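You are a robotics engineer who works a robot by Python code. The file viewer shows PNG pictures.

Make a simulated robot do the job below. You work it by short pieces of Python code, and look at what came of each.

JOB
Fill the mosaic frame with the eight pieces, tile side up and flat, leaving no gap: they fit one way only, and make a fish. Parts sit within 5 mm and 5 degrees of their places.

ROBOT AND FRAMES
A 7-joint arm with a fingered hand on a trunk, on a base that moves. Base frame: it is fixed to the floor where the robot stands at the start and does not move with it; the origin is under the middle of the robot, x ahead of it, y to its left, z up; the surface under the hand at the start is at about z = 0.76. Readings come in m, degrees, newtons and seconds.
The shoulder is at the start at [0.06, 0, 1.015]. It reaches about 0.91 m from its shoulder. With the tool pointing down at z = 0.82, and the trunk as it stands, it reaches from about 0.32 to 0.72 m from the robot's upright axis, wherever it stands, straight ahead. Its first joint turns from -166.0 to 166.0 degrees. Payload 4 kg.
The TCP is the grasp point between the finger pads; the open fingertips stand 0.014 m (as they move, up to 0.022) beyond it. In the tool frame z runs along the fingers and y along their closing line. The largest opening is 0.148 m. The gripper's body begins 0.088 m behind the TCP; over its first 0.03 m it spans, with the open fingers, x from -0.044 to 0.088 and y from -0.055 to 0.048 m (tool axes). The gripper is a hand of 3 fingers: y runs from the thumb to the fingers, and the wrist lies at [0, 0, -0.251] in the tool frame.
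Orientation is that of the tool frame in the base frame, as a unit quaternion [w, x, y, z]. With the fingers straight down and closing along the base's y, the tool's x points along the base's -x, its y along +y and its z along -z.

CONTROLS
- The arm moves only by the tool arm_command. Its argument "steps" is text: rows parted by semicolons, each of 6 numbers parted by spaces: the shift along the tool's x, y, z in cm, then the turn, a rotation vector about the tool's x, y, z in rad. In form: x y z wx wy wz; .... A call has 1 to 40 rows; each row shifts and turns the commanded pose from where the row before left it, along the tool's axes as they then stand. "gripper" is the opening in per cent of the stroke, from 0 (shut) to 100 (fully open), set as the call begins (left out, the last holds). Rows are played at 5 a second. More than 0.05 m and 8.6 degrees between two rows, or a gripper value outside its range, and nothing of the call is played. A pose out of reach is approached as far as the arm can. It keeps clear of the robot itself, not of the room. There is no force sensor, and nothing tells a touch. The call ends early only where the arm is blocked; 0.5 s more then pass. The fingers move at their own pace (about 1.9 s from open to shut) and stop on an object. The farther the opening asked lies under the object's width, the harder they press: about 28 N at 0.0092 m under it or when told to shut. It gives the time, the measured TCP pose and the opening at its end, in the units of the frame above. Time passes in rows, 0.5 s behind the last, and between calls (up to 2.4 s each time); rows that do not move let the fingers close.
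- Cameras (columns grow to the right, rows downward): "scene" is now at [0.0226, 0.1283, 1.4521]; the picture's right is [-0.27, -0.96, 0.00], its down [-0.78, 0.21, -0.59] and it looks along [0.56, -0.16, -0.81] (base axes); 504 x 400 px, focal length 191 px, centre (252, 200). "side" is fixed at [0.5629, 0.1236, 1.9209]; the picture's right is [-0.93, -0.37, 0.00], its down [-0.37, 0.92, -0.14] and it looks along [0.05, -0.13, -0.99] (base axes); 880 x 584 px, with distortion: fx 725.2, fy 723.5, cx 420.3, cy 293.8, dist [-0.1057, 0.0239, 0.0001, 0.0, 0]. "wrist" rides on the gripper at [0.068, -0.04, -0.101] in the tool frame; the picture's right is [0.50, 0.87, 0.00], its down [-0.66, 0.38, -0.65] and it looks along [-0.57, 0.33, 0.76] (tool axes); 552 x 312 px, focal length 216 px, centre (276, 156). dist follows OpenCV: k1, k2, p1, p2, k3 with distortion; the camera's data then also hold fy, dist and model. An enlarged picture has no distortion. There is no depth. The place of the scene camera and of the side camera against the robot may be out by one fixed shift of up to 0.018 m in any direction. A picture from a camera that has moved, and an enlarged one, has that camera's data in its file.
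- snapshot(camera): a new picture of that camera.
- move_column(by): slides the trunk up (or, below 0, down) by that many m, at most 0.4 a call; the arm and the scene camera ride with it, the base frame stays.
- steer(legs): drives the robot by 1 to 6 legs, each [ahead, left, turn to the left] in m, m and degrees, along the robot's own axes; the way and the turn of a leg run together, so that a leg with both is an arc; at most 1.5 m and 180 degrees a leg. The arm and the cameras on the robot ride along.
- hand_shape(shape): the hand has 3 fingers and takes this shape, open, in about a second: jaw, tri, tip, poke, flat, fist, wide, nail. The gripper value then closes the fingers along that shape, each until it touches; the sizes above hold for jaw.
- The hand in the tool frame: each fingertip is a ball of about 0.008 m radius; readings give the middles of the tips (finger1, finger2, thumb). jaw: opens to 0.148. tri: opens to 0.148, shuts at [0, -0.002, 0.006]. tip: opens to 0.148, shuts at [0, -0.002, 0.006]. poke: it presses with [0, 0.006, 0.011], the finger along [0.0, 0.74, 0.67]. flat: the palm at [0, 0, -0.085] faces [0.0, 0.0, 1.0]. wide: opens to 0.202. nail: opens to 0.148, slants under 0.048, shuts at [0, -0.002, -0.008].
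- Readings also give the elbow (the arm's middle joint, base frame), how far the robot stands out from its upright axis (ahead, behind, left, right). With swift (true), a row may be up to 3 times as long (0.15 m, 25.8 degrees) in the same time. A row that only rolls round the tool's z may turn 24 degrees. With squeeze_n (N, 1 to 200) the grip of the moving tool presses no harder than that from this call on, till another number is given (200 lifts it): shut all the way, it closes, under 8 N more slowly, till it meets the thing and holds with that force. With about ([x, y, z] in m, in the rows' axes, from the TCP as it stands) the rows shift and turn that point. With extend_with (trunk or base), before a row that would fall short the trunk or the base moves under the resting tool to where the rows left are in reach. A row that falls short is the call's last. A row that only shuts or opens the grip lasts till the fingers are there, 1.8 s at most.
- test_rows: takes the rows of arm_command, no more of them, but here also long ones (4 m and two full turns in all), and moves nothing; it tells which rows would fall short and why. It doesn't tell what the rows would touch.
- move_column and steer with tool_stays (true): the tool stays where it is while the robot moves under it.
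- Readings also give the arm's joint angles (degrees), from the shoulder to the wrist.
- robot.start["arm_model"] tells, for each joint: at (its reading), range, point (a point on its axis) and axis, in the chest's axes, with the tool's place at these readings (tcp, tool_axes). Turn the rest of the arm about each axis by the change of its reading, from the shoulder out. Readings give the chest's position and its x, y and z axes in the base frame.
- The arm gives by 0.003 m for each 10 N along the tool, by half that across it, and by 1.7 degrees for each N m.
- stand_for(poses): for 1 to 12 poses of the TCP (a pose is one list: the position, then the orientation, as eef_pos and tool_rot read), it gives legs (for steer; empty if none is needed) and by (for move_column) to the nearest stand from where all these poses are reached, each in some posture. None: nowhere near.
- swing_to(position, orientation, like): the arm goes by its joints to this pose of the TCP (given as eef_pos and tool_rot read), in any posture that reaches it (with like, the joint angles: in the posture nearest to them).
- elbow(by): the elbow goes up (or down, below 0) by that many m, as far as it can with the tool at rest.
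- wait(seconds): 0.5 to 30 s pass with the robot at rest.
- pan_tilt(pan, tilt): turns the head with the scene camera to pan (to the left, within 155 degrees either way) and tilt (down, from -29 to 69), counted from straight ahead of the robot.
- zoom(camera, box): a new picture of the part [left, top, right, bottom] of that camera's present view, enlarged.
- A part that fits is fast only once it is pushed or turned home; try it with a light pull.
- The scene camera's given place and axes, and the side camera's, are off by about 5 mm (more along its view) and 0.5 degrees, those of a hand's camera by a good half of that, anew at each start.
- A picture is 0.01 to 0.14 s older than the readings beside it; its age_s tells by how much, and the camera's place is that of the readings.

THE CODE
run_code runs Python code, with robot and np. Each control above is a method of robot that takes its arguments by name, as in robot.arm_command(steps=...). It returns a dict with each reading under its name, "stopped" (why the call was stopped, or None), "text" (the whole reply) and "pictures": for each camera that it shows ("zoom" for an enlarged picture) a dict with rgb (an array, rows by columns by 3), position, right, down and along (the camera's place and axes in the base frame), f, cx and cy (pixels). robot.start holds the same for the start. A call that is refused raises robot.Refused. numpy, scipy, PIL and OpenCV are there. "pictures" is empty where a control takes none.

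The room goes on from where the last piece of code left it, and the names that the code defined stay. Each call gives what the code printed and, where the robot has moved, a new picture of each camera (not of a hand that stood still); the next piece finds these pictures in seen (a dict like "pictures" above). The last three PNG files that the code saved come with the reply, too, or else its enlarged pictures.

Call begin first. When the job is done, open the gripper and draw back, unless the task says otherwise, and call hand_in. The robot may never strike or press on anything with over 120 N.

Request:
begin()

```text
The code runs in /workdir/runs/start0.
clock: 0.0
eef_pos: [0.3269, -0.224, 1.082]
tool_rot: [0.0, 0.0, 1.0, 0.0]
opening: 0.1481
shape: jaw
fingertips: [[0.0711, 0.0413, 0.0056], [-0.0708, 0.0407, 0.0062], [0.0001, -0.082, 0.0062]]
joint angles: [-2.1, -3.0, -40.4, 102.4, -2.0, 79.9, -127.9]
elbow: [0.0685, -0.0221, 1.3538]
trunk travel left (down, up): [-0.45, 0.14]
robot x, y, heading: [-0.0004, -0.0006, 0.0]
stands out: [0.409, 0.285, 0.321, 0.315]
chest position: [0.0005, -0.0006, 1.0144]
chest axes: [[1.0, 0.0, 0.0], [0.0, 1.0, 0.0], [0.0, 0.0, 1.0]]
head pan, tilt: [-15.4, 54.1]
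at 0 s; pictures: scene, wrist, side
```

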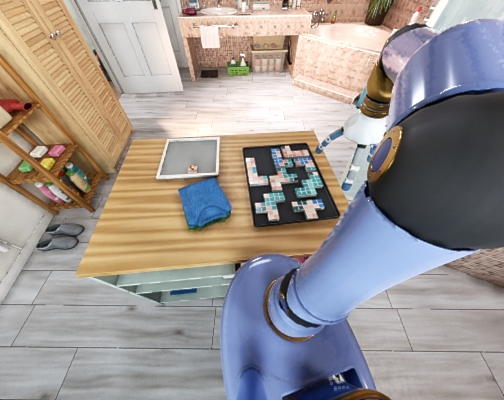

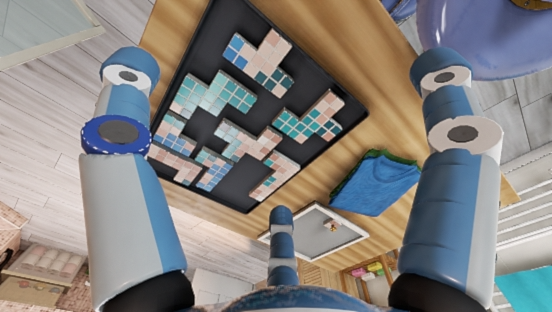

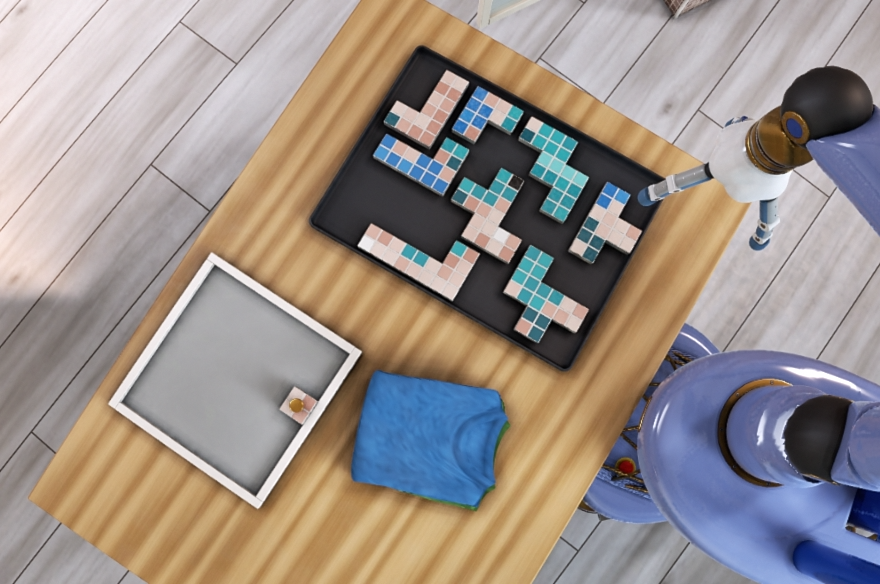

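```python
from PIL import Image
import cv2
print(robot.start.keys())
print(robot.start['arm_model'])
for k,v in robot.start['pictures'].items():
    print(k,{a:(b if a!='rgb' else b.shape) for a,b in v.items()})
z1=robot.zoom(camera='side',box=[300,30,680,380])
z2=robot.zoom(camera='side',box=[95,240,375,520])
for i,z in enumerate([z1,z2]):
    p=z['pictures']['zoom']
    print({a:(b if a!='rgb' else b.shape) for a,b in p.items()})
    Image.fromarray(p['rgb']).save(f'z{i}.png')
print(z1['text'])
```

```text
dict_keys(['stopped', 'text', 'clock', 'eef_pos', 'tool_rot', 'opening', 'shape', 'fingertips', 'joint angles', 'elbow', 'trunk travel left (down, up)', 'robot x, y, heading', 'stands out', 'chest position', 'chest axes', 'head pan, tilt', 'pictures', 'arm_model'])
{'at': [-2.11, -2.97, -40.38, 102.37, -1.96, 79.9, -127.89], 'range': [[-164.0, 164.0], [-84.0, 118.0], [-147.0, 147.0], [2.0, 147.0], [-164.0, 164.0], [-115.0, 115.0], [-172.0, 172.0]], 'point': [[0.06, 0.0, -0.1617], [0.06, 0.0, 0.0002], [0.0548, -0.0002, 0.101], [0.0712, -0.0233, 0.3378], [0.1559, -0.0908, 0.3556], [0.3267, -0.2238, 0.317], [0.3267, -0.2238, 0.247]], 'axis': [[0.0, 0.0, -1.0], [-0.0368, 0.9993, 0.0], [-0.0518, -0.0019, 0.9987], [0.6186, 0.785, 0.0336], [0.7769, -0.6047, -0.1754], [0.6142, 0.7891, -0.0001], [-0.0001, 0.0, -1.0]], 'slides': [False, False, False, False, False, False, False], 'tcp': [0.3267, -0.2238, 0.0663], 'tool_axes': [[-1.0, 0.0, 0.0001], [0.0, 1.0, 0.0], [-0.0001, 0.0, -1.0]]}
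scene {'position': array([0.0226, 0.1283, 1.4521]), 'right': array([-0.2651, -0.9642,  0.    ]), 'down': array([-0.7814,  0.2148, -0.5859]), 'along': array([ 0.5649, -0.1553, -0.8104]), 'f': 190.8, 'cx': 252.0, 'cy': 200.0, 'age_s': 0.02, 'rgb': (400, 504, 3)}
wrist {'position': array([ 0.2582, -0.2624,  1.1828]), 'right': array([-5.002e-01,  8.659e-01, -3.000e-04]), 'down': array([0.6559, 0.379 , 0.6528]), 'along': array([ 0.5654,  0.3262, -0.7576]), 'f': 216.5, 'cx': 276.0, 'cy': 156.0, 'age_s': 0.023, 'rgb': (312, 552, 3)}
side {'position': array([0.5629, 0.1236, 1.9209]), 'right': array([-0.9273, -0.3744,  0.    ]), 'down': array([-0.371 ,  0.9188, -0.1351]), 'along': array([ 0.0506, -0.1253, -0.9908]), 'f': 725.2, 'cx': 420.3, 'cy': 293.8, 'fy': 723.5, 'dist': array([-1.057e-01,  2.390e-02,  1.000e-04,  0.000e+00,  0.000e+00]), 'model': 'radial', 'age_s': 0.033, 'rgb': (584, 880, 3)}
{'position': array([0.5629, 0.1236, 1.9209]), 'right': array([-0.9273, -0.3744,  0.    ]), 'down': array([-0.371 ,  0.9188, -0.1351]), 'along': array([ 0.0506, -0.1253, -0.9908]), 'f': 1170.1, 'cx': 323.2, 'cy': 438.6, 'age_s': 0.033, 'rgb': (580, 880, 3)}
{'position': array([0.5629, 0.1236, 1.9209]), 'right': array([-0.9273, -0.3744,  0.    ]), 'down': array([-0.371 ,  0.9188, -0.1351]), 'along': array([ 0.0506, -0.1253, -0.9908]), 'f': 1455.6, 'cx': 822.3, 'cy': 110.5, 'age_s': 0.033, 'rgb': (580, 880, 3)}
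1.61 times; it has an f, cx and cy of its own
at 0 s; pictures: z0.png, z1.png
```

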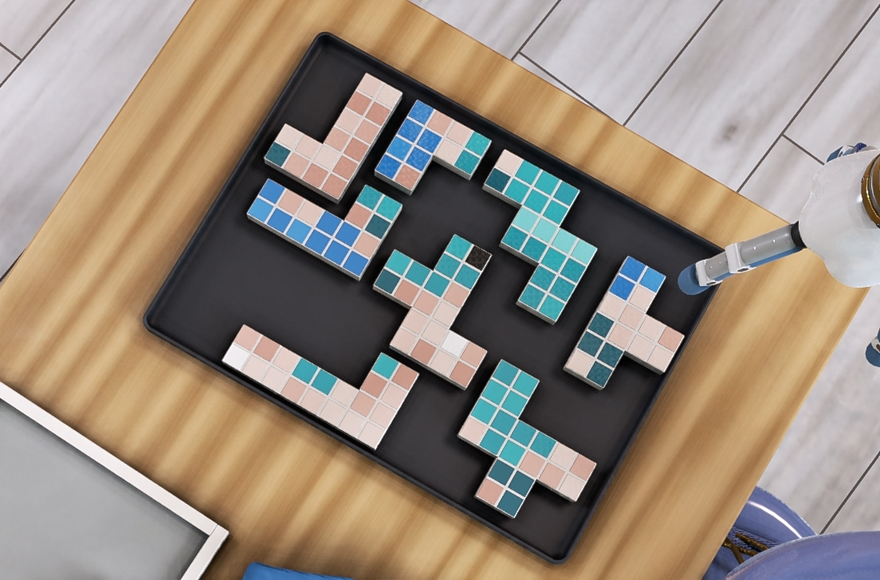

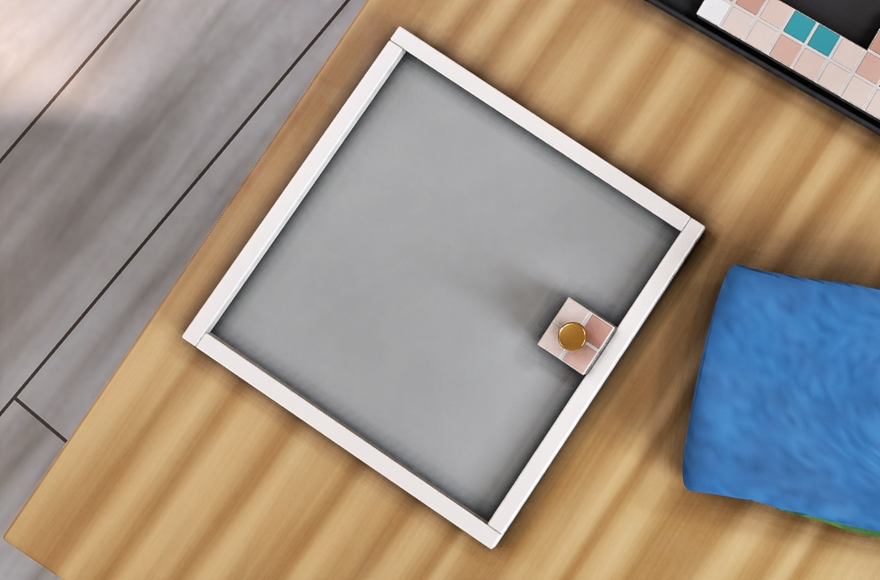

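```python
from scipy.spatial.transform import Rotation as Rot
def proj(cam,P):
    P=np.asarray(P,float); d=P-cam['position']
    x=d@cam['right']; y=d@cam['down']; z=d@cam['along']
    x=x/z; y=y/z
    fy=cam.get('fy',cam['f'])
    if 'dist' in cam and cam['dist'] is not None:
        k1,k2,p1,p2,k3=cam['dist']; r2=x*x+y*y
        s=1+k1*r2+k2*r2*r2+k3*r2**3
        x,y=x*s+2*p1*x*y+p2*(r2+2*x*x), y*s+p1*(r2+2*y*y)+2*p2*x*y
    return np.stack([cam['cx']+cam['f']*x,cam['cy']+fy*y],-1),z
def ray(cam,uv):
    u,v=uv
    x=(u-cam['cx'])/cam['f']; y=(v-cam['cy'])/cam.get('fy',cam['f'])
    if 'dist' in cam:
        K=np.eye(3); x,y=cv2.undistortPoints(np.array([[[x,y]]],float),K,np.array(cam['dist']))[0,0]
    return x*cam['right']+y*cam['down']+cam['along']
def unproj(cam,uv,z):
    d=ray(cam,uv); t=(z-cam['position'][2])/d[2]
    return cam['position']+t*d
def ortho(cam,x0,x1,y0,y1,z,res=0.0005):
    # image: up = +x, left = +y
    xs=np.arange(x1,x0,-res); ys=np.arange(y1,y0,-res)
    X,Y=np.meshgrid(xs,ys,indexing='ij')
    uv,d=proj(cam,np.stack([X,Y,np.full_like(X,z)],-1))
    uv[d<=0]=-10
    return cv2.remap(cam['rgb'],(uv[...,0]-0.5).astype(np.float32),(uv[...,1]-0.5).astype(np.float32),cv2.INTER_CUBIC)
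def grid(img,x1,y1,res,step=0.05):
    img=img.copy(); h,w=img.shape[:2]
    for x in np.arange(np.floor(x1/step)*step,x1-h*res,-step):
        r=int(round((x1-x)/res)); cv2.line(img,(0,r),(12,r),(255,255,0),1); cv2.putText(img,f'{x:.2f}',(14,r+4),0,0.4,(255,255,0),1)
    for y in np.arange(np.floor(y1/step)*step,y1-w*res,-step):
        c=int(round((y1-y)/res)); cv2.line(img,(c,0),(c,12),(255,255,0),1); cv2.putText(img,f'{y:.2f}',(c-14,24),0,0.4,(255,255,0),1)
    return img
def save(img,n): Image.fromarray(img).save(n)
S0=robot.start['pictures']
im=ortho(S0['side'],0.25,1.1,-0.45,0.6,0.77,0.001)
save(grid(im,1.1,0.6,0.001),'o.png')
zt=robot.zoom(camera='side',box=[340,50,660,360])['pictures']['zoom']
im=ortho(zt,0.33,0.88,-0.35,0.1,0.78,0.0005)
save(grid(im,0.88,0.1,0.0005),'o2.png')
```

```text
at 0 s; pictures: o.png, o2.png
```

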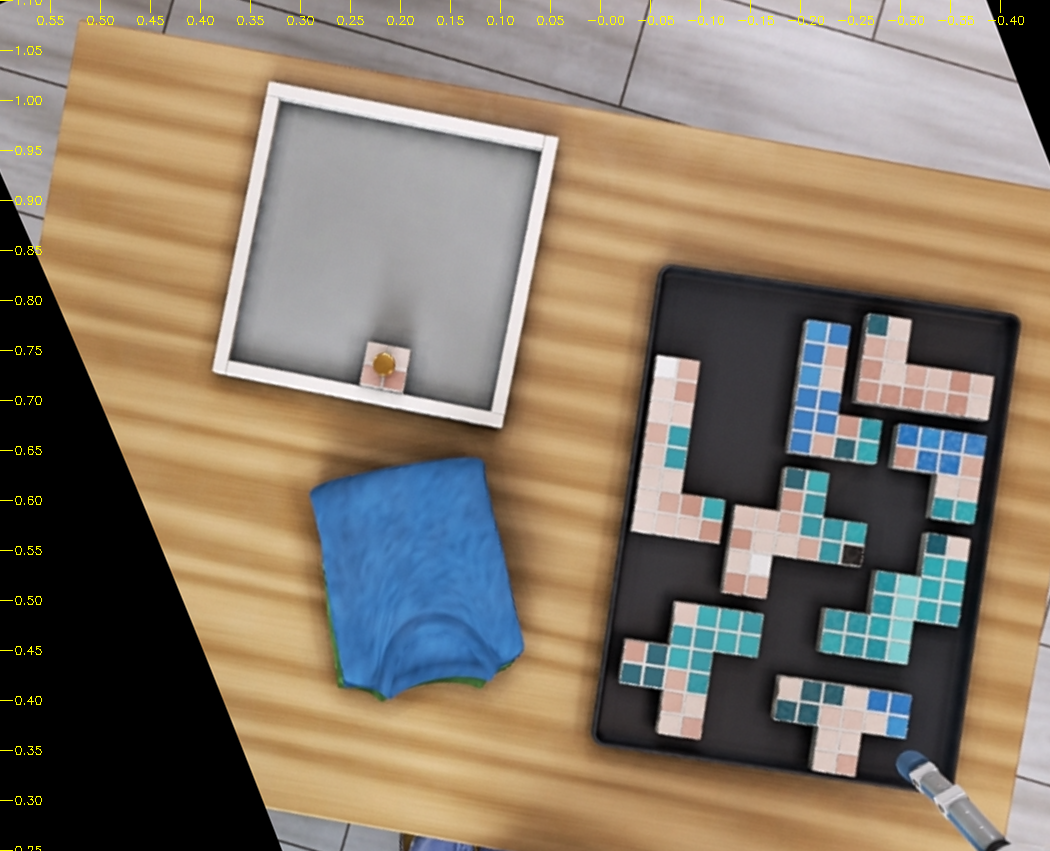

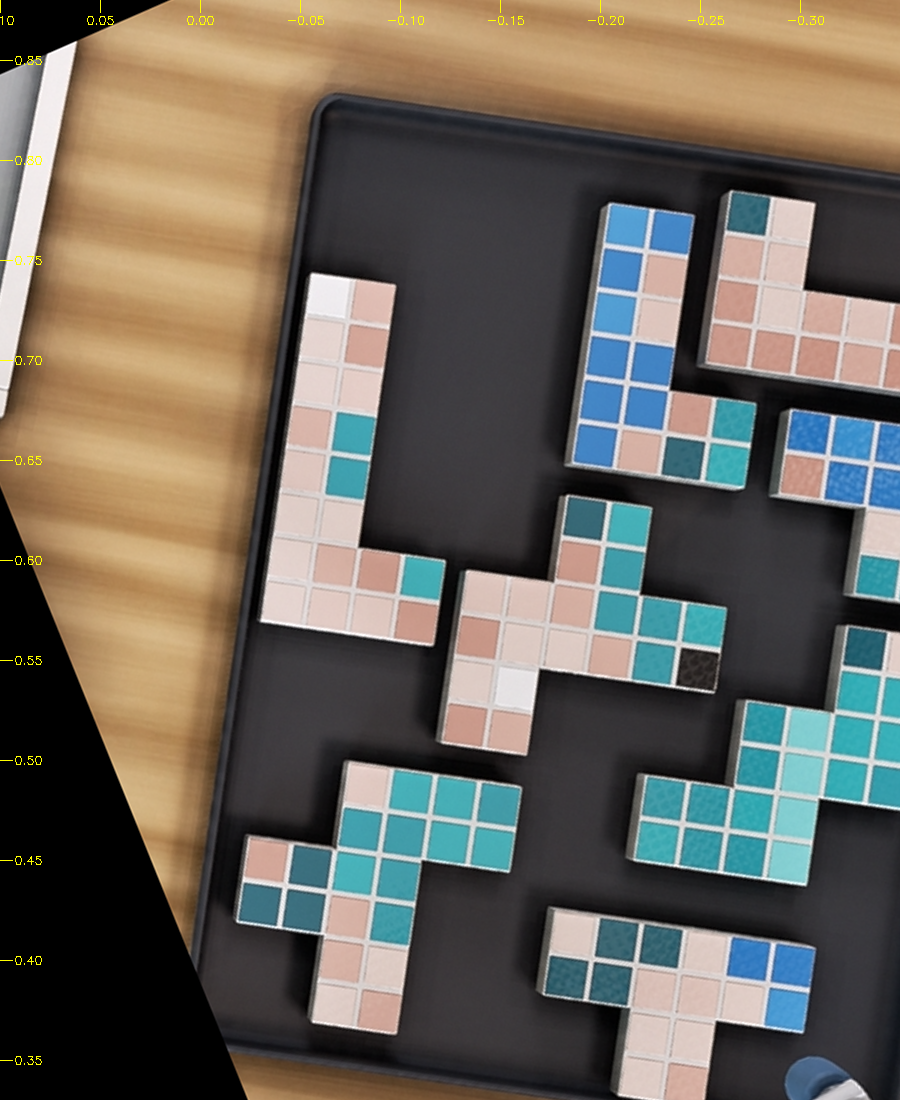

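```python
PC={'A':[(0,0),(1,0),(2,0),(3,0),(3,1)],'B':[(0,0),(1,0),(2,0),(2,1)],'C':[(0,0),(1,0),(1,1),(1,2)],'D':[(0,0),(0,1),(1,1)],
'E':[(0,1),(1,0),(1,1),(1,2),(2,0)],'F':[(0,2),(1,1),(1,2),(2,0),(2,1)],'G':[(0,1),(0,2),(1,0),(1,1),(2,1)],'H':[(0,0),(0,1),(0,2),(1,1)]}
def rotc(c,k):
    for _ in range(k%4): c=[(-b,a) for a,b in c]  # ccw in picture
    return c
def solve():
    pl={}
    for n,c in PC.items():
        L=[]
        for k in range(4):
            r=rotc(c,k)
            for i in range(-6,12):
                for j in range(-6,12):
                    s=[(a+i,b+j) for a,b in r]
                    if all(0<=a<6 and 0<=b<6 and (a,b)!=(5,3) for a,b in s): L.append((k,s))
        pl[n]=L
    sols=[]
    def rec(used,asg):
        if len(asg)==8: sols.append(dict(asg)); return
        e=next((a,b) for a in range(6) for b in range(6) if (a,b) not in used)
        for n in PC:
            if n in asg: continue
            for k,s in pl[n]:
                if e in s and not used&set(s):
                    asg[n]=(k,s); rec(used|set(s),asg); del asg[n]
    rec({(5,3)},{})
    return sols
sols=solve(); print(len(sols))
for s in sols[:12]:
    g=[['.']*6 for _ in range(6)]
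    for n,(k,c) in s.items():
        for a,b in c: g[a][b]=n
    print('\n'.join(' '.join(r) for r in g),{n:s[n][0] for n in s},'\n')
zt=robot.zoom(camera='side',box=[345,45,665,365])['pictures']['zoom']
im=ortho(zt,0.30,0.85,-0.45,0.02,0.78,0.0005)
save(grid(im,0.85,0.02,0.0005),'o2.png')
```

```text
1
H D D B B B
H H D B A A
H G G F F A
G G F F E A
C G F E E A
C C C . E E {'H': 1, 'D': 0, 'B': 3, 'A': 2, 'G': 0, 'F': 2, 'E': 1, 'C': 0}
at 0 s; pictures: o2.png
```

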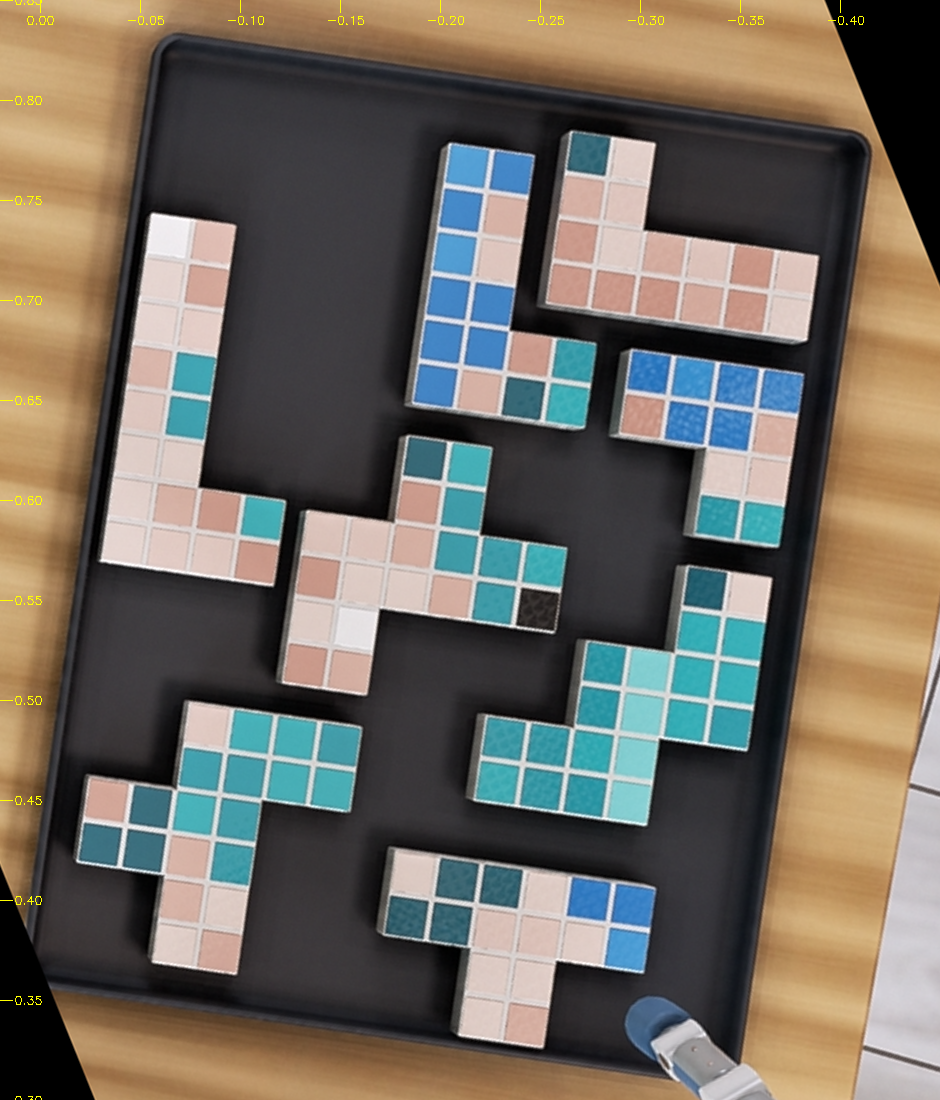

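```python
import time
SOL=sols[0]
# rough poses from corners in o2 (pixel col,row) -> (cell-corner row,col)
cor={'A':[((151,213),(0,0)),((237,225),(0,1)),((102,562),(4,0)),((274,586),(4,2))],
'B':[((448,143),(0,0)),((535,154),(0,1)),((412,407),(3,0)),((585,429),(3,2))],
'C':[((569,131),(0,0)),((656,142),(0,1)),((546,306),(2,0)),((807,341),(2,3))],
'D':[((629,349),(0,0)),((804,373),(0,2)),((618,436),(1,0)),((779,547),(2,2))],
'E':[((406,436),(0,1)),((567,547),(1,3)),((281,684),(3,0)),((367,695),(3,1))],
'F':[((685,565),(0,2)),((772,577),(0,3)),((474,800),(3,0)),((647,825),(3,2))],
'G':[((187,701),(0,1)),((362,727),(0,3)),((77,861),(2,0)),((236,974),(3,2))],
'H':[((394,848),(0,0)),((656,887),(0,3)),((456,1035),(2,1)),((542,1048),(2,2))]}
AFF={}
for n,l in cor.items():
    src=np.array([[b[1],b[0]] for a,b in l],np.float32); dst=np.array([a for a,b in l],np.float32)
    M,_=cv2.estimateAffinePartial2D(src,dst,method=cv2.LMEDS); AFF[n]=M
    print(n,np.hypot(M[0,0],M[1,0])*0.5,np.degrees(np.arctan2(M[1,0],M[0,0])))
can=np.zeros((600,600,3),np.uint8)+120
for n,(k,s) in SOL.items():
    for (a,b),(ta,tb) in zip(PC[n],s):
        M=AFF[n]; T=M@np.array([[0.01,0,b],[0,0.01,a],[0,0,1]])
        p=cv2.warpAffine(im,T,(100,100),flags=cv2.WARP_INVERSE_MAP|cv2.INTER_LINEAR)
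        can[ta*100:ta*100+100,tb*100:tb*100+100]=np.rot90(p,k)
save(can,'fish.png')
ims=[]
for pan,tilt in [(0,35),(60,35),(120,35),(-60,35)]:
    r=robot.pan_tilt(pan=pan,tilt=tilt); ims.append(r['pictures']['scene'] if 'scene' in r['pictures'] else robot.snapshot(camera='scene')['pictures']['scene'])
save(np.vstack([np.hstack([ims[1]['rgb'],ims[0]['rgb']]),np.hstack([ims[2]['rgb'],ims[3]['rgb']])]),'room.png')
fl=np.zeros((1000,1000,3),np.uint8)
for c in [ims[2],ims[3],ims[1],ims[0]]:
    o=ortho(c,-1.5,3.5,-2.5,2.5,0,0.005)[:1000,:1000]; m=o.sum(-1)>0; fl[m]=o[m]
save(grid(fl,3.5,2.5,0.005,0.5),'floor.png')
print(r['text'])
```

```text
A 43.95566453193996 8.073570995519448
B 44.176767695064605 7.819849999057295
C 44.04026566677363 7.633330587231299
D 43.91691947514711 7.90118012860591
E 43.859214209530755 8.27870315947126
F 43.834271847833314 8.23933306705976
G 43.76153666685041 8.443298565694434
H 44.03789754010841 8.48787688025319
clock: 7.7
eef_pos: [0.3269, -0.224, 1.082]
tool_rot: [0.0, 0.0, 1.0, 0.0]
opening: 0.1481
shape: jaw
fingertips: [[0.0711, 0.0413, 0.0056], [-0.0708, 0.0407, 0.0062], [0.0001, -0.082, 0.0062]]
joint angles: [-2.1, -3.0, -40.4, 102.4, -2.0, 79.9, -127.9]
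elbow: [0.0685, -0.0221, 1.3538]
trunk travel left (down, up): [-0.45, 0.14]
robot x, y, heading: [-0.0004, -0.0006, 0.0]
stands out: [0.409, 0.285, 0.365, 0.315]
chest position: [0.0005, -0.0006, 1.0144]
chest axes: [[1.0, 0.0, 0.0], [0.0, 1.0, 0.0], [0.0, 0.0, 1.0]]
head pan, tilt: [-60.0, 35.0]
at 8 s; pictures: scene, wrist, side, fish.png, room.png, floor.png
```

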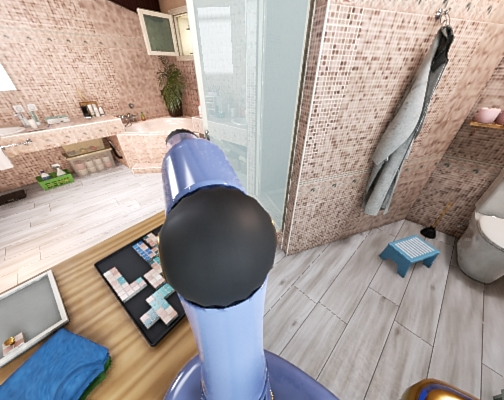

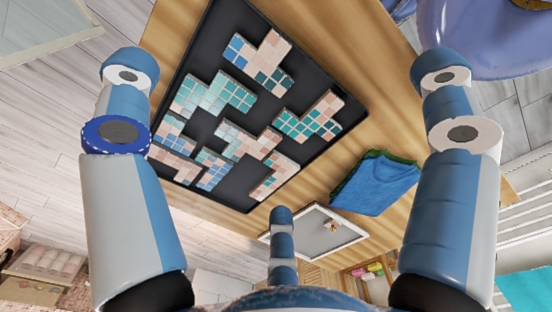

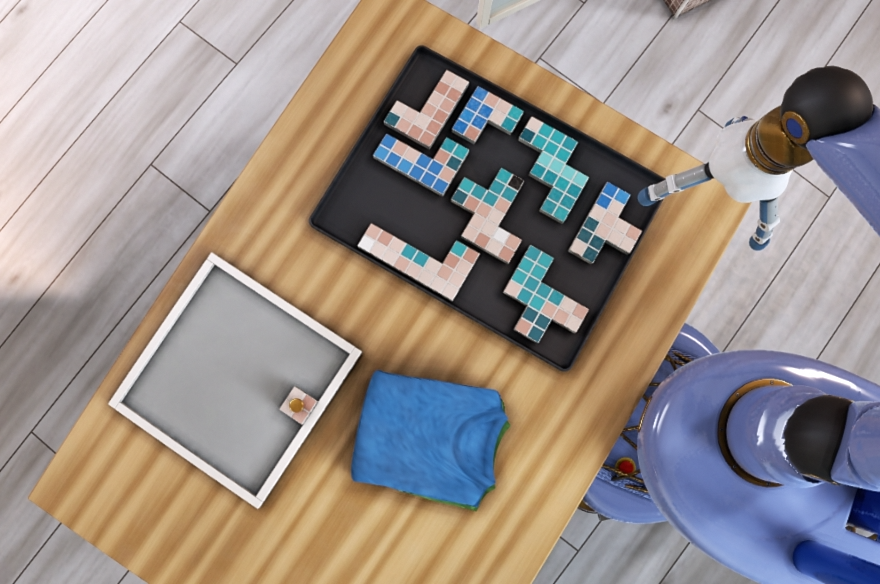

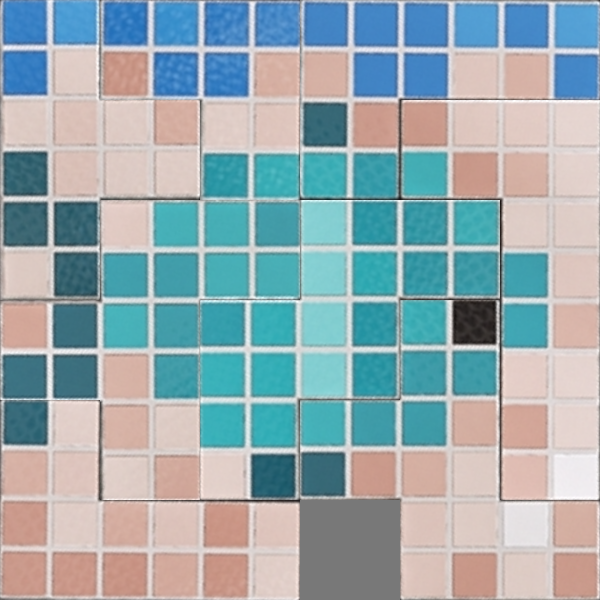

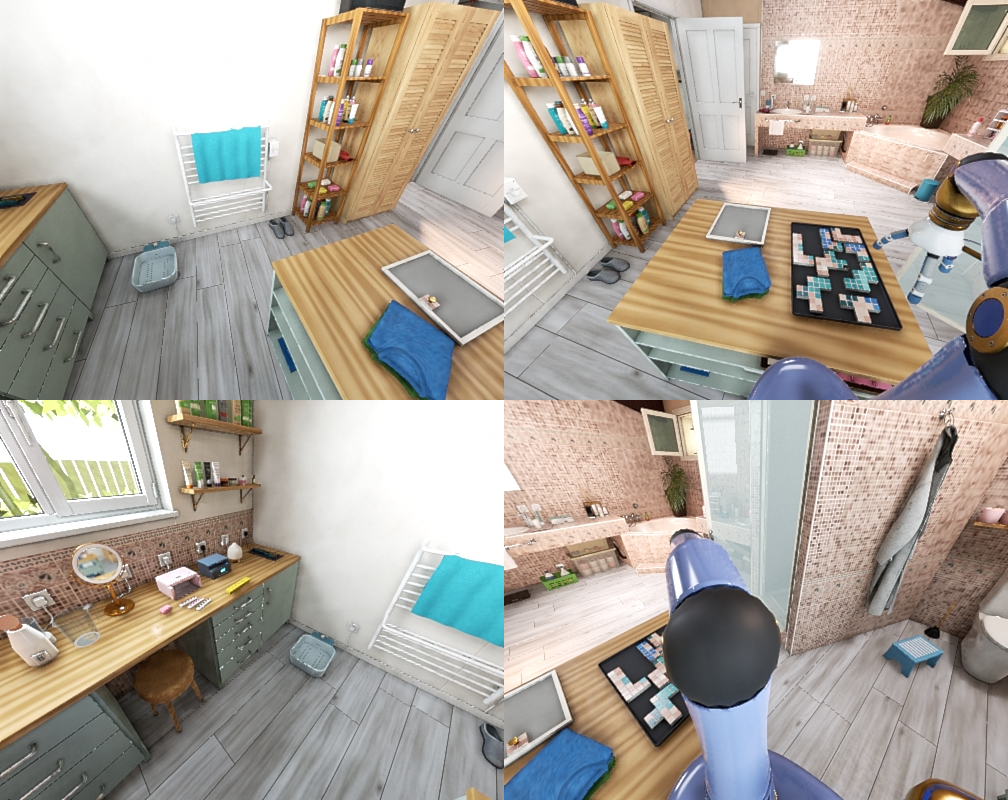

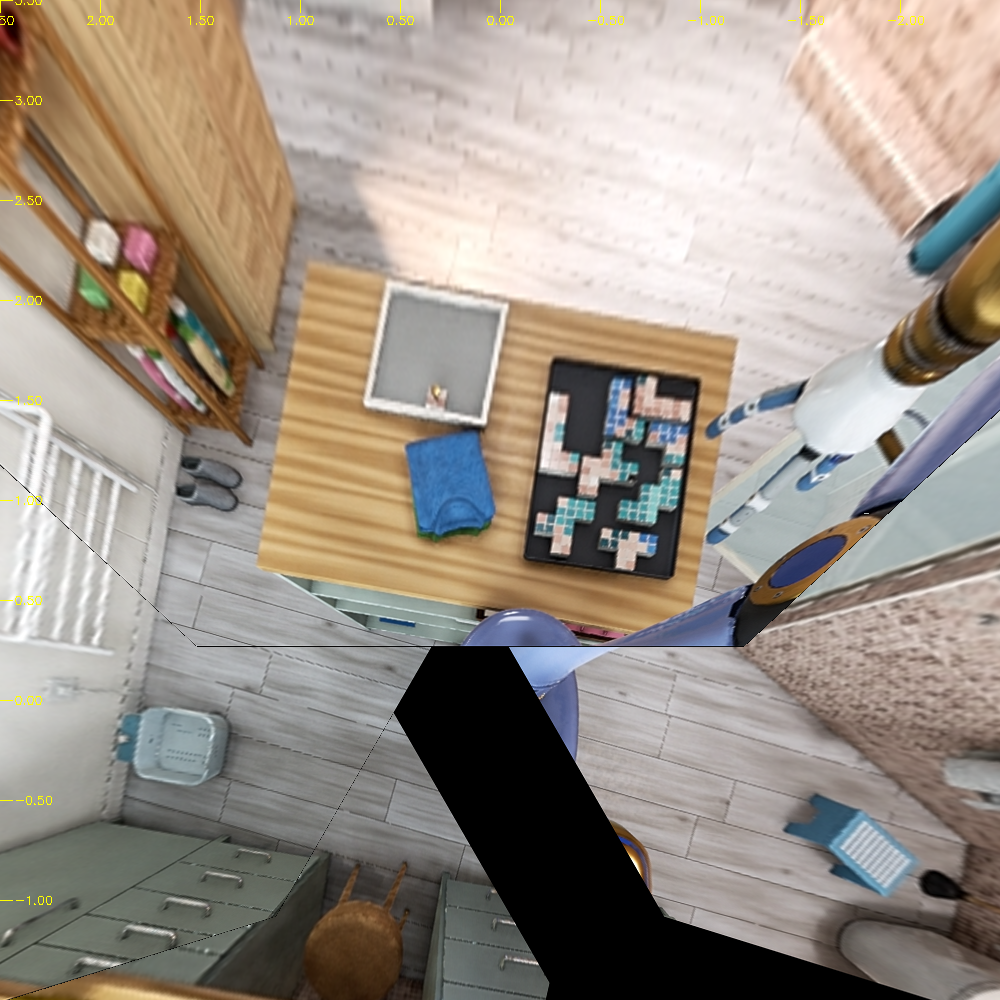

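```python
ST={'r':r}
def q2R(q): return Rot.from_quat([q[1],q[2],q[3],q[0]]).as_matrix()
def R2q(R):
    x,y,z,w=Rot.from_matrix(R).as_quat(); return [float(w),float(x),float(y),float(z)]
def Rz(d): return Rot.from_euler('z',d,degrees=True).as_matrix()
def Rd(psi): return Rz(psi)@np.diag([-1.,1,-1])
def upd(r):
    if 'eef_pos' in r: ST['r']=r
    if r.get('stopped'): print('STOPPED:',r['stopped'])
    return r
def pose(): return np.array(ST['r']['eef_pos'],float),q2R(ST['r']['tool_rot'])
def yaw_of(R): return np.degrees(np.arctan2(-R[1,0],-R[0,0]))
def mkrows(p0,R0,wps,step=0.03,astep=7.0):
    rows=[]; p,R=p0.copy(),R0.copy()
    for wp in wps:
        p1,R1=np.array(wp[0],float),wp[1]
        st=wp[2] if len(wp)>2 else step
        rv=Rot.from_matrix(R.T@R1).as_rotvec()
        n=int(max(1,np.ceil(np.linalg.norm(p1-p)/st-1e-6),np.ceil(np.degrees(np.linalg.norm(rv))/astep-1e-6)))
        dp=(p1-p)/n; dR=Rot.from_rotvec(rv/n).as_matrix()
        for i in range(n):
            rows.append(np.r_[R.T@dp*100,rv/n]); R=R@dR; p=p+dp
    return rows
def fmt(rows): return '; '.join(' '.join(f'{v:.5f}' for v in r) for r in rows)
def play(rows,**kw):
    for i in range(0,len(rows),40):
        r=upd(robot.arm_command(steps=fmt(rows[i:i+40]),**kw))
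        if r.get('stopped'): break
    return r
def go(p,R=None,step=0.03,astep=7.0,**kw):
    p0,R0=pose()
    if R is None: R=R0
    return play(mkrows(p0,R0,[(p,R)],step,astep),**kw)
def status():
    r=ST['r']; p,R=pose()
    print('p',p,'yaw %.2f'%yaw_of(R),'tilt',np.round(np.degrees(R[:2,2]),2),'open',r['opening'],'q',r['joint angles'],'base',r['robot x, y, heading'],'t',r['clock'])
def snap(c='wrist'): return robot.snapshot(camera=c)['pictures'][c]
def zoom(c,box): return robot.zoom(camera=c,box=[float(b) for b in box])['pictures']['zoom']
upd(robot.pan_tilt(pan=0,tilt=55))
r=go([0.40,-0.15,0.90],Rd(0)); status(); print(r['text'])
z=zoom('wrist',[138,40,414,196]); save(z['rgb'],'w.png'); print({a:(b if a!='rgb' else b.shape) for a,b in z.items()})
```

```text
p [ 0.3981 -0.1487  0.8991] yaw -0.00 tilt [-0.11  0.  ] open 0.1481 q [-5.3, 13.7, -32.4, 119.9, 9.6, 49.0, -122.6] base [-0.0004, -0.0006, 0.0] t 11.3
clock: 11.3
eef_pos: [0.3981, -0.1487, 0.8991]
tool_rot: [-0.001, 0.0, 1.0, 0.0]
opening: 0.1481
shape: jaw
fingertips: [[0.0711, 0.0413, 0.0056], [-0.0708, 0.0407, 0.0062], [0.0001, -0.082, 0.0062]]
joint angles: [-5.3, 13.7, -32.4, 119.9, 9.6, 49.0, -122.6]
elbow: [0.1707, -0.0095, 1.3333]
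joints allow a turn about the tool's z of: [350.0, -50.0]
trunk travel left (down, up): [-0.45, 0.14]
robot x, y, heading: [-0.0004, -0.0006, 0.0]
stands out: [0.481, 0.285, 0.329, 0.261]
chest position: [0.0003, -0.0006, 1.0144]
chest axes: [[1.0, 0.0, 0.0002], [0.0, 1.0, 0.0], [-0.0002, 0.0, 1.0]]
head pan, tilt: [0.0, 55.1]
{'position': array([ 0.3307, -0.1893,  1.    ]), 'right': array([-0.5007,  0.8657,  0.0012]), 'down': array([0.6568, 0.379 , 0.652 ]), 'along': array([ 0.5639,  0.3272, -0.7583]), 'f': 433.0, 'cx': 276.0, 'cy': 232.0, 'age_s': 0.042, 'rgb': (312, 552, 3)}
at 11 s; pictures: scene, wrist, side, w.png
```

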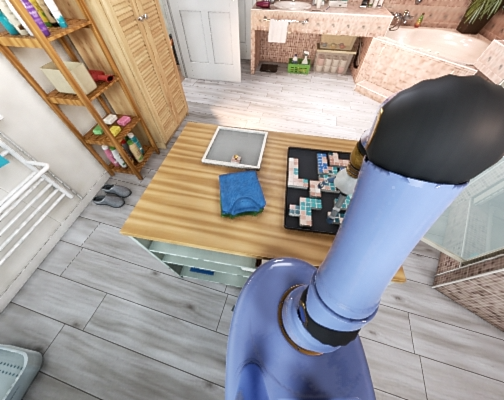

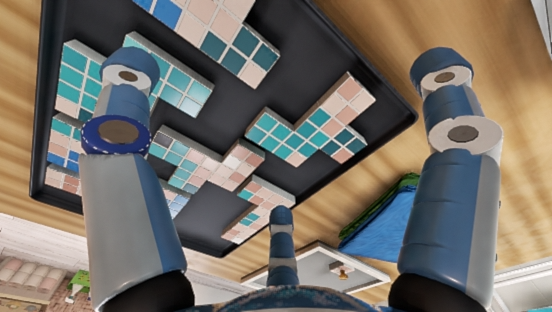

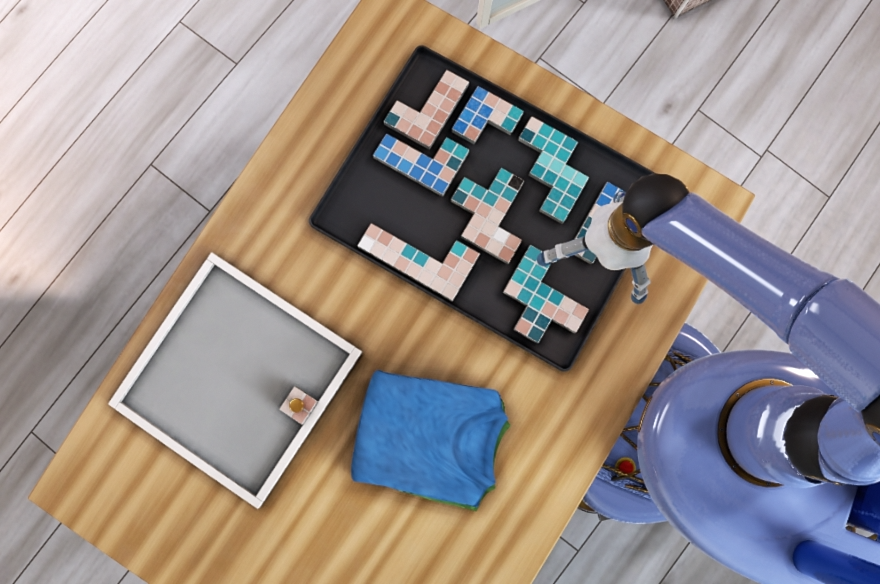

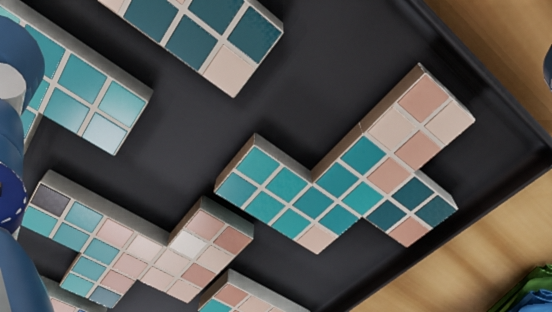

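```python
ims=[]
for sh in ['jaw','tri','tip','nail']:
    upd(robot.hand_shape(shape=sh))
    row=[]
    for g in [70,50,40,30,20,10,0]:
        r=upd(robot.arm_command(steps='0 0 0 0 0 0',gripper=g))
        print(sh,g,r['opening'],r['fingertips'])
        if g in (40,30,10): row.append(r['pictures']['wrist']['rgb'])
    ims.append(np.hstack(row))
save(np.vstack(ims),'hands.png')
status()
```

```text
jaw 70 0.1011 [[0.0515, 0.0295, 0.0062], [-0.0509, 0.03, 0.0059], [0.0002, -0.0605, 0.0061]]
jaw 50 0.0733 [[0.0381, 0.0218, 0.0058], [-0.0378, 0.0219, 0.0057], [0.0011, -0.045, 0.0067]]
jaw 40 0.0587 [[0.0317, 0.0191, 0.006], [-0.0314, 0.0186, 0.0059], [-0.0007, -0.0385, 0.0057]]
Traceback (most recent call last):
  File "code6", line 9, in <module>
    if g in (40,30,10): row.append(r['pictures']['wrist']['rgb'])
                                   ~~~~~~~~~~~~~^^^^^^^^^
KeyError: 'wrist'
at 16 s; pictures: scene, wrist, side
```

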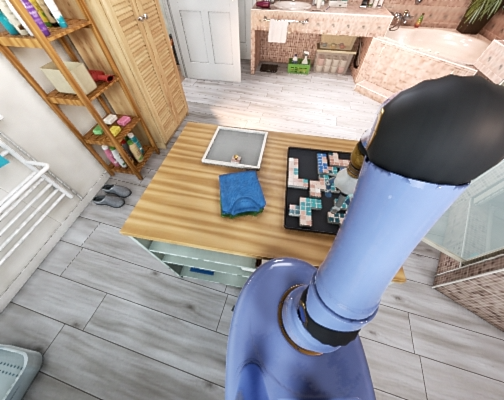

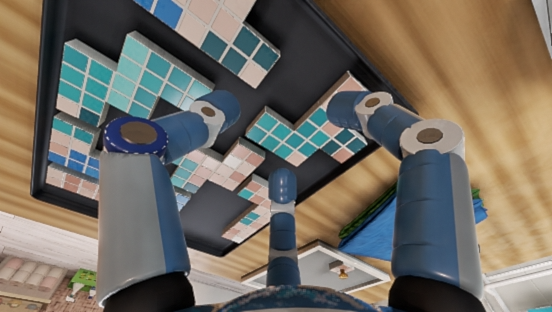

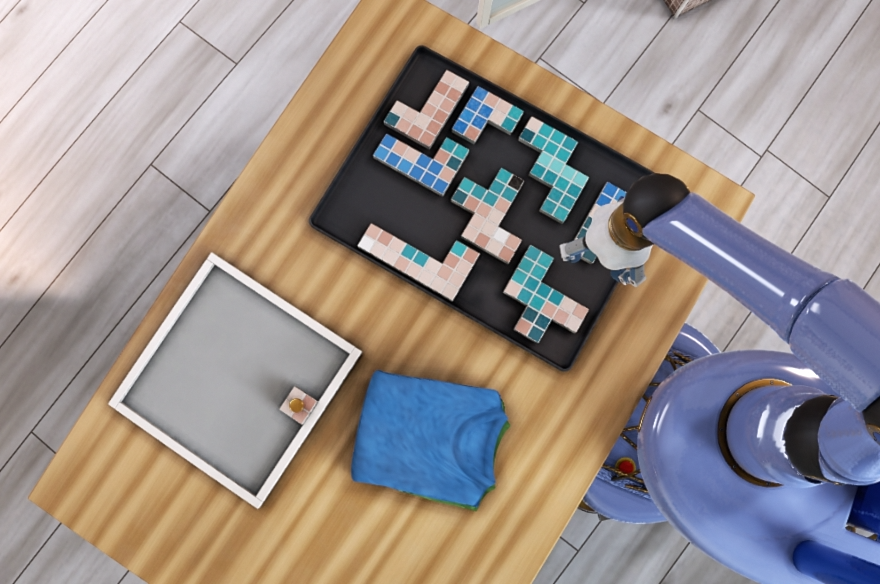

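```python
ims=[]
for sh in ['jaw','tri','tip','nail']:
    upd(robot.hand_shape(shape=sh))
    row=[]
    for g in [70,50,40,30,20,10,0]:
        r=upd(robot.arm_command(steps='0 0 0 0 0 0;0 0 0 0 0 0;0 0 0 0 0 0',gripper=g))
        print(sh,g,r['opening'],r['fingertips'])
        if g in (40,20,0): row.append(snap()['rgb'])
    ims.append(np.hstack(row))
save(np.vstack(ims),'hands.png')
status()
```

```text
jaw 70 0.1019 [[0.0519, 0.03, 0.0057], [-0.0516, 0.0303, 0.0062], [-0.0002, -0.0602, 0.0062]]
jaw 50 0.0739 [[0.039, 0.0234, 0.006], [-0.0391, 0.0225, 0.0067], [-0.0004, -0.0447, 0.0064]]
jaw 40 0.0578 [[0.032, 0.0192, 0.0063], [-0.0326, 0.019, 0.0055], [0.0006, -0.0384, 0.0065]]
jaw 30 0.0432 [[0.0261, 0.0147, 0.0058], [-0.0262, 0.0151, 0.006], [-0.0007, -0.0305, 0.006]]
jaw 20 0.0292 [[0.0183, 0.0113, 0.0051], [-0.0195, 0.0104, 0.0065], [-0.0002, -0.0217, 0.0065]]
jaw 10 0.0139 [[0.0127, 0.0078, 0.0062], [-0.014, 0.0078, 0.0061], [-0.0002, -0.0148, 0.0061]]
jaw 0 0.0 [[0.0052, 0.0043, 0.0059], [-0.0052, 0.003, 0.0064], [0.0005, -0.0061, 0.0055]]
tri 70 0.104 [[0.0525, 0.0302, 0.0061], [-0.0522, 0.0304, 0.0067], [-0.0002, -0.0595, 0.0068]]
tri 50 0.0733 [[0.0375, 0.0216, 0.0055], [-0.0393, 0.0219, 0.0064], [0.0005, -0.0449, 0.0059]]
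tri 40 0.0594 [[0.0324, 0.0179, 0.0056], [-0.0319, 0.0181, 0.005], [0.0002, -0.037, 0.0061]]
tri 30 0.0438 [[0.0263, 0.0162, 0.0059], [-0.0267, 0.0144, 0.0061], [-0.0002, -0.0297, 0.006]]
tri 20 0.0288 [[0.0189, 0.011, 0.0062], [-0.0191, 0.0113, 0.0062], [-0.0003, -0.0227, 0.0059]]
tri 10 0.0139 [[0.0114, 0.0075, 0.0062], [-0.0133, 0.007, 0.0052], [-0.0006, -0.0147, 0.0055]]
tri 0 0.0 [[0.0051, 0.0031, 0.0061], [-0.005, 0.0044, 0.006], [0.0006, -0.0051, 0.0058]]
tip 70 0.101 [[0.0522, 0.0306, 0.0057], [-0.0519, 0.0294, 0.0066], [0.0002, -0.0595, 0.006]]
tip 50 0.0743 [[0.0392, 0.0222, 0.0059], [-0.0388, 0.0227, 0.0062], [-0.0001, -0.0449, 0.0056]]
tip 40 0.0572 [[0.0333, 0.0189, 0.0063], [-0.0317, 0.0188, 0.0058], [-0.0001, -0.0381, 0.006]]
tip 30 0.0428 [[0.0256, 0.015, 0.0062], [-0.0261, 0.0147, 0.0062], [-0.0007, -0.0296, 0.0059]]
tip 20 0.0289 [[0.0198, 0.011, 0.0054], [-0.0182, 0.0102, 0.0067], [-0.0004, -0.023, 0.0056]]
tip 10 0.0154 [[0.0132, 0.0078, 0.0055], [-0.0127, 0.0082, 0.0062], [0.0003, -0.0151, 0.0057]]
tip 0 0.0 [[0.0049, 0.0039, 0.0058], [-0.0048, 0.0032, 0.0046], [0.0002, -0.0053, 0.0049]]
nail 70 0.101 [[0.0517, 0.0296, 0.0056], [-0.0516, 0.0303, 0.0057], [-0.0003, -0.0596, 0.0059]]
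nail 50 0.072 [[0.0387, 0.0221, 0.0057], [-0.0381, 0.0226, 0.0059], [0.0, -0.0455, 0.0063]]
nail 40 0.0571 [[0.031, 0.0183, -0.0016], [-0.033, 0.0181, -0.0016], [-0.0001, -0.0369, -0.0018]]
nail 30 0.0422 [[0.0249, 0.0154, -0.0078], [-0.0258, 0.0149, -0.0081], [0.0005, -0.0296, -0.0079]]
nail 20 0.0285 [[0.0195, 0.0109, -0.0089], [-0.0192, 0.0102, -0.0089], [0.0001, -0.0232, -0.0086]]
nail 10 0.0151 [[0.0125, 0.0082, -0.0082], [-0.0134, 0.0077, -0.0075], [-0.0008, -0.016, -0.0081]]
nail 0 0.0 [[0.0049, 0.004, -0.0075], [-0.0059, 0.003, -0.0088], [0.0, -0.0054, -0.0088]]
p [ 0.3982 -0.149   0.8995] yaw -0.00 tilt [0. 0.] open 0.0 q [-5.3, 13.6, -32.4, 119.9, 9.6, 49.0, -122.7] base [-0.0004, -0.0006, 0.0] t 60.1
at 60 s; pictures: scene, wrist, side, hands.png
```

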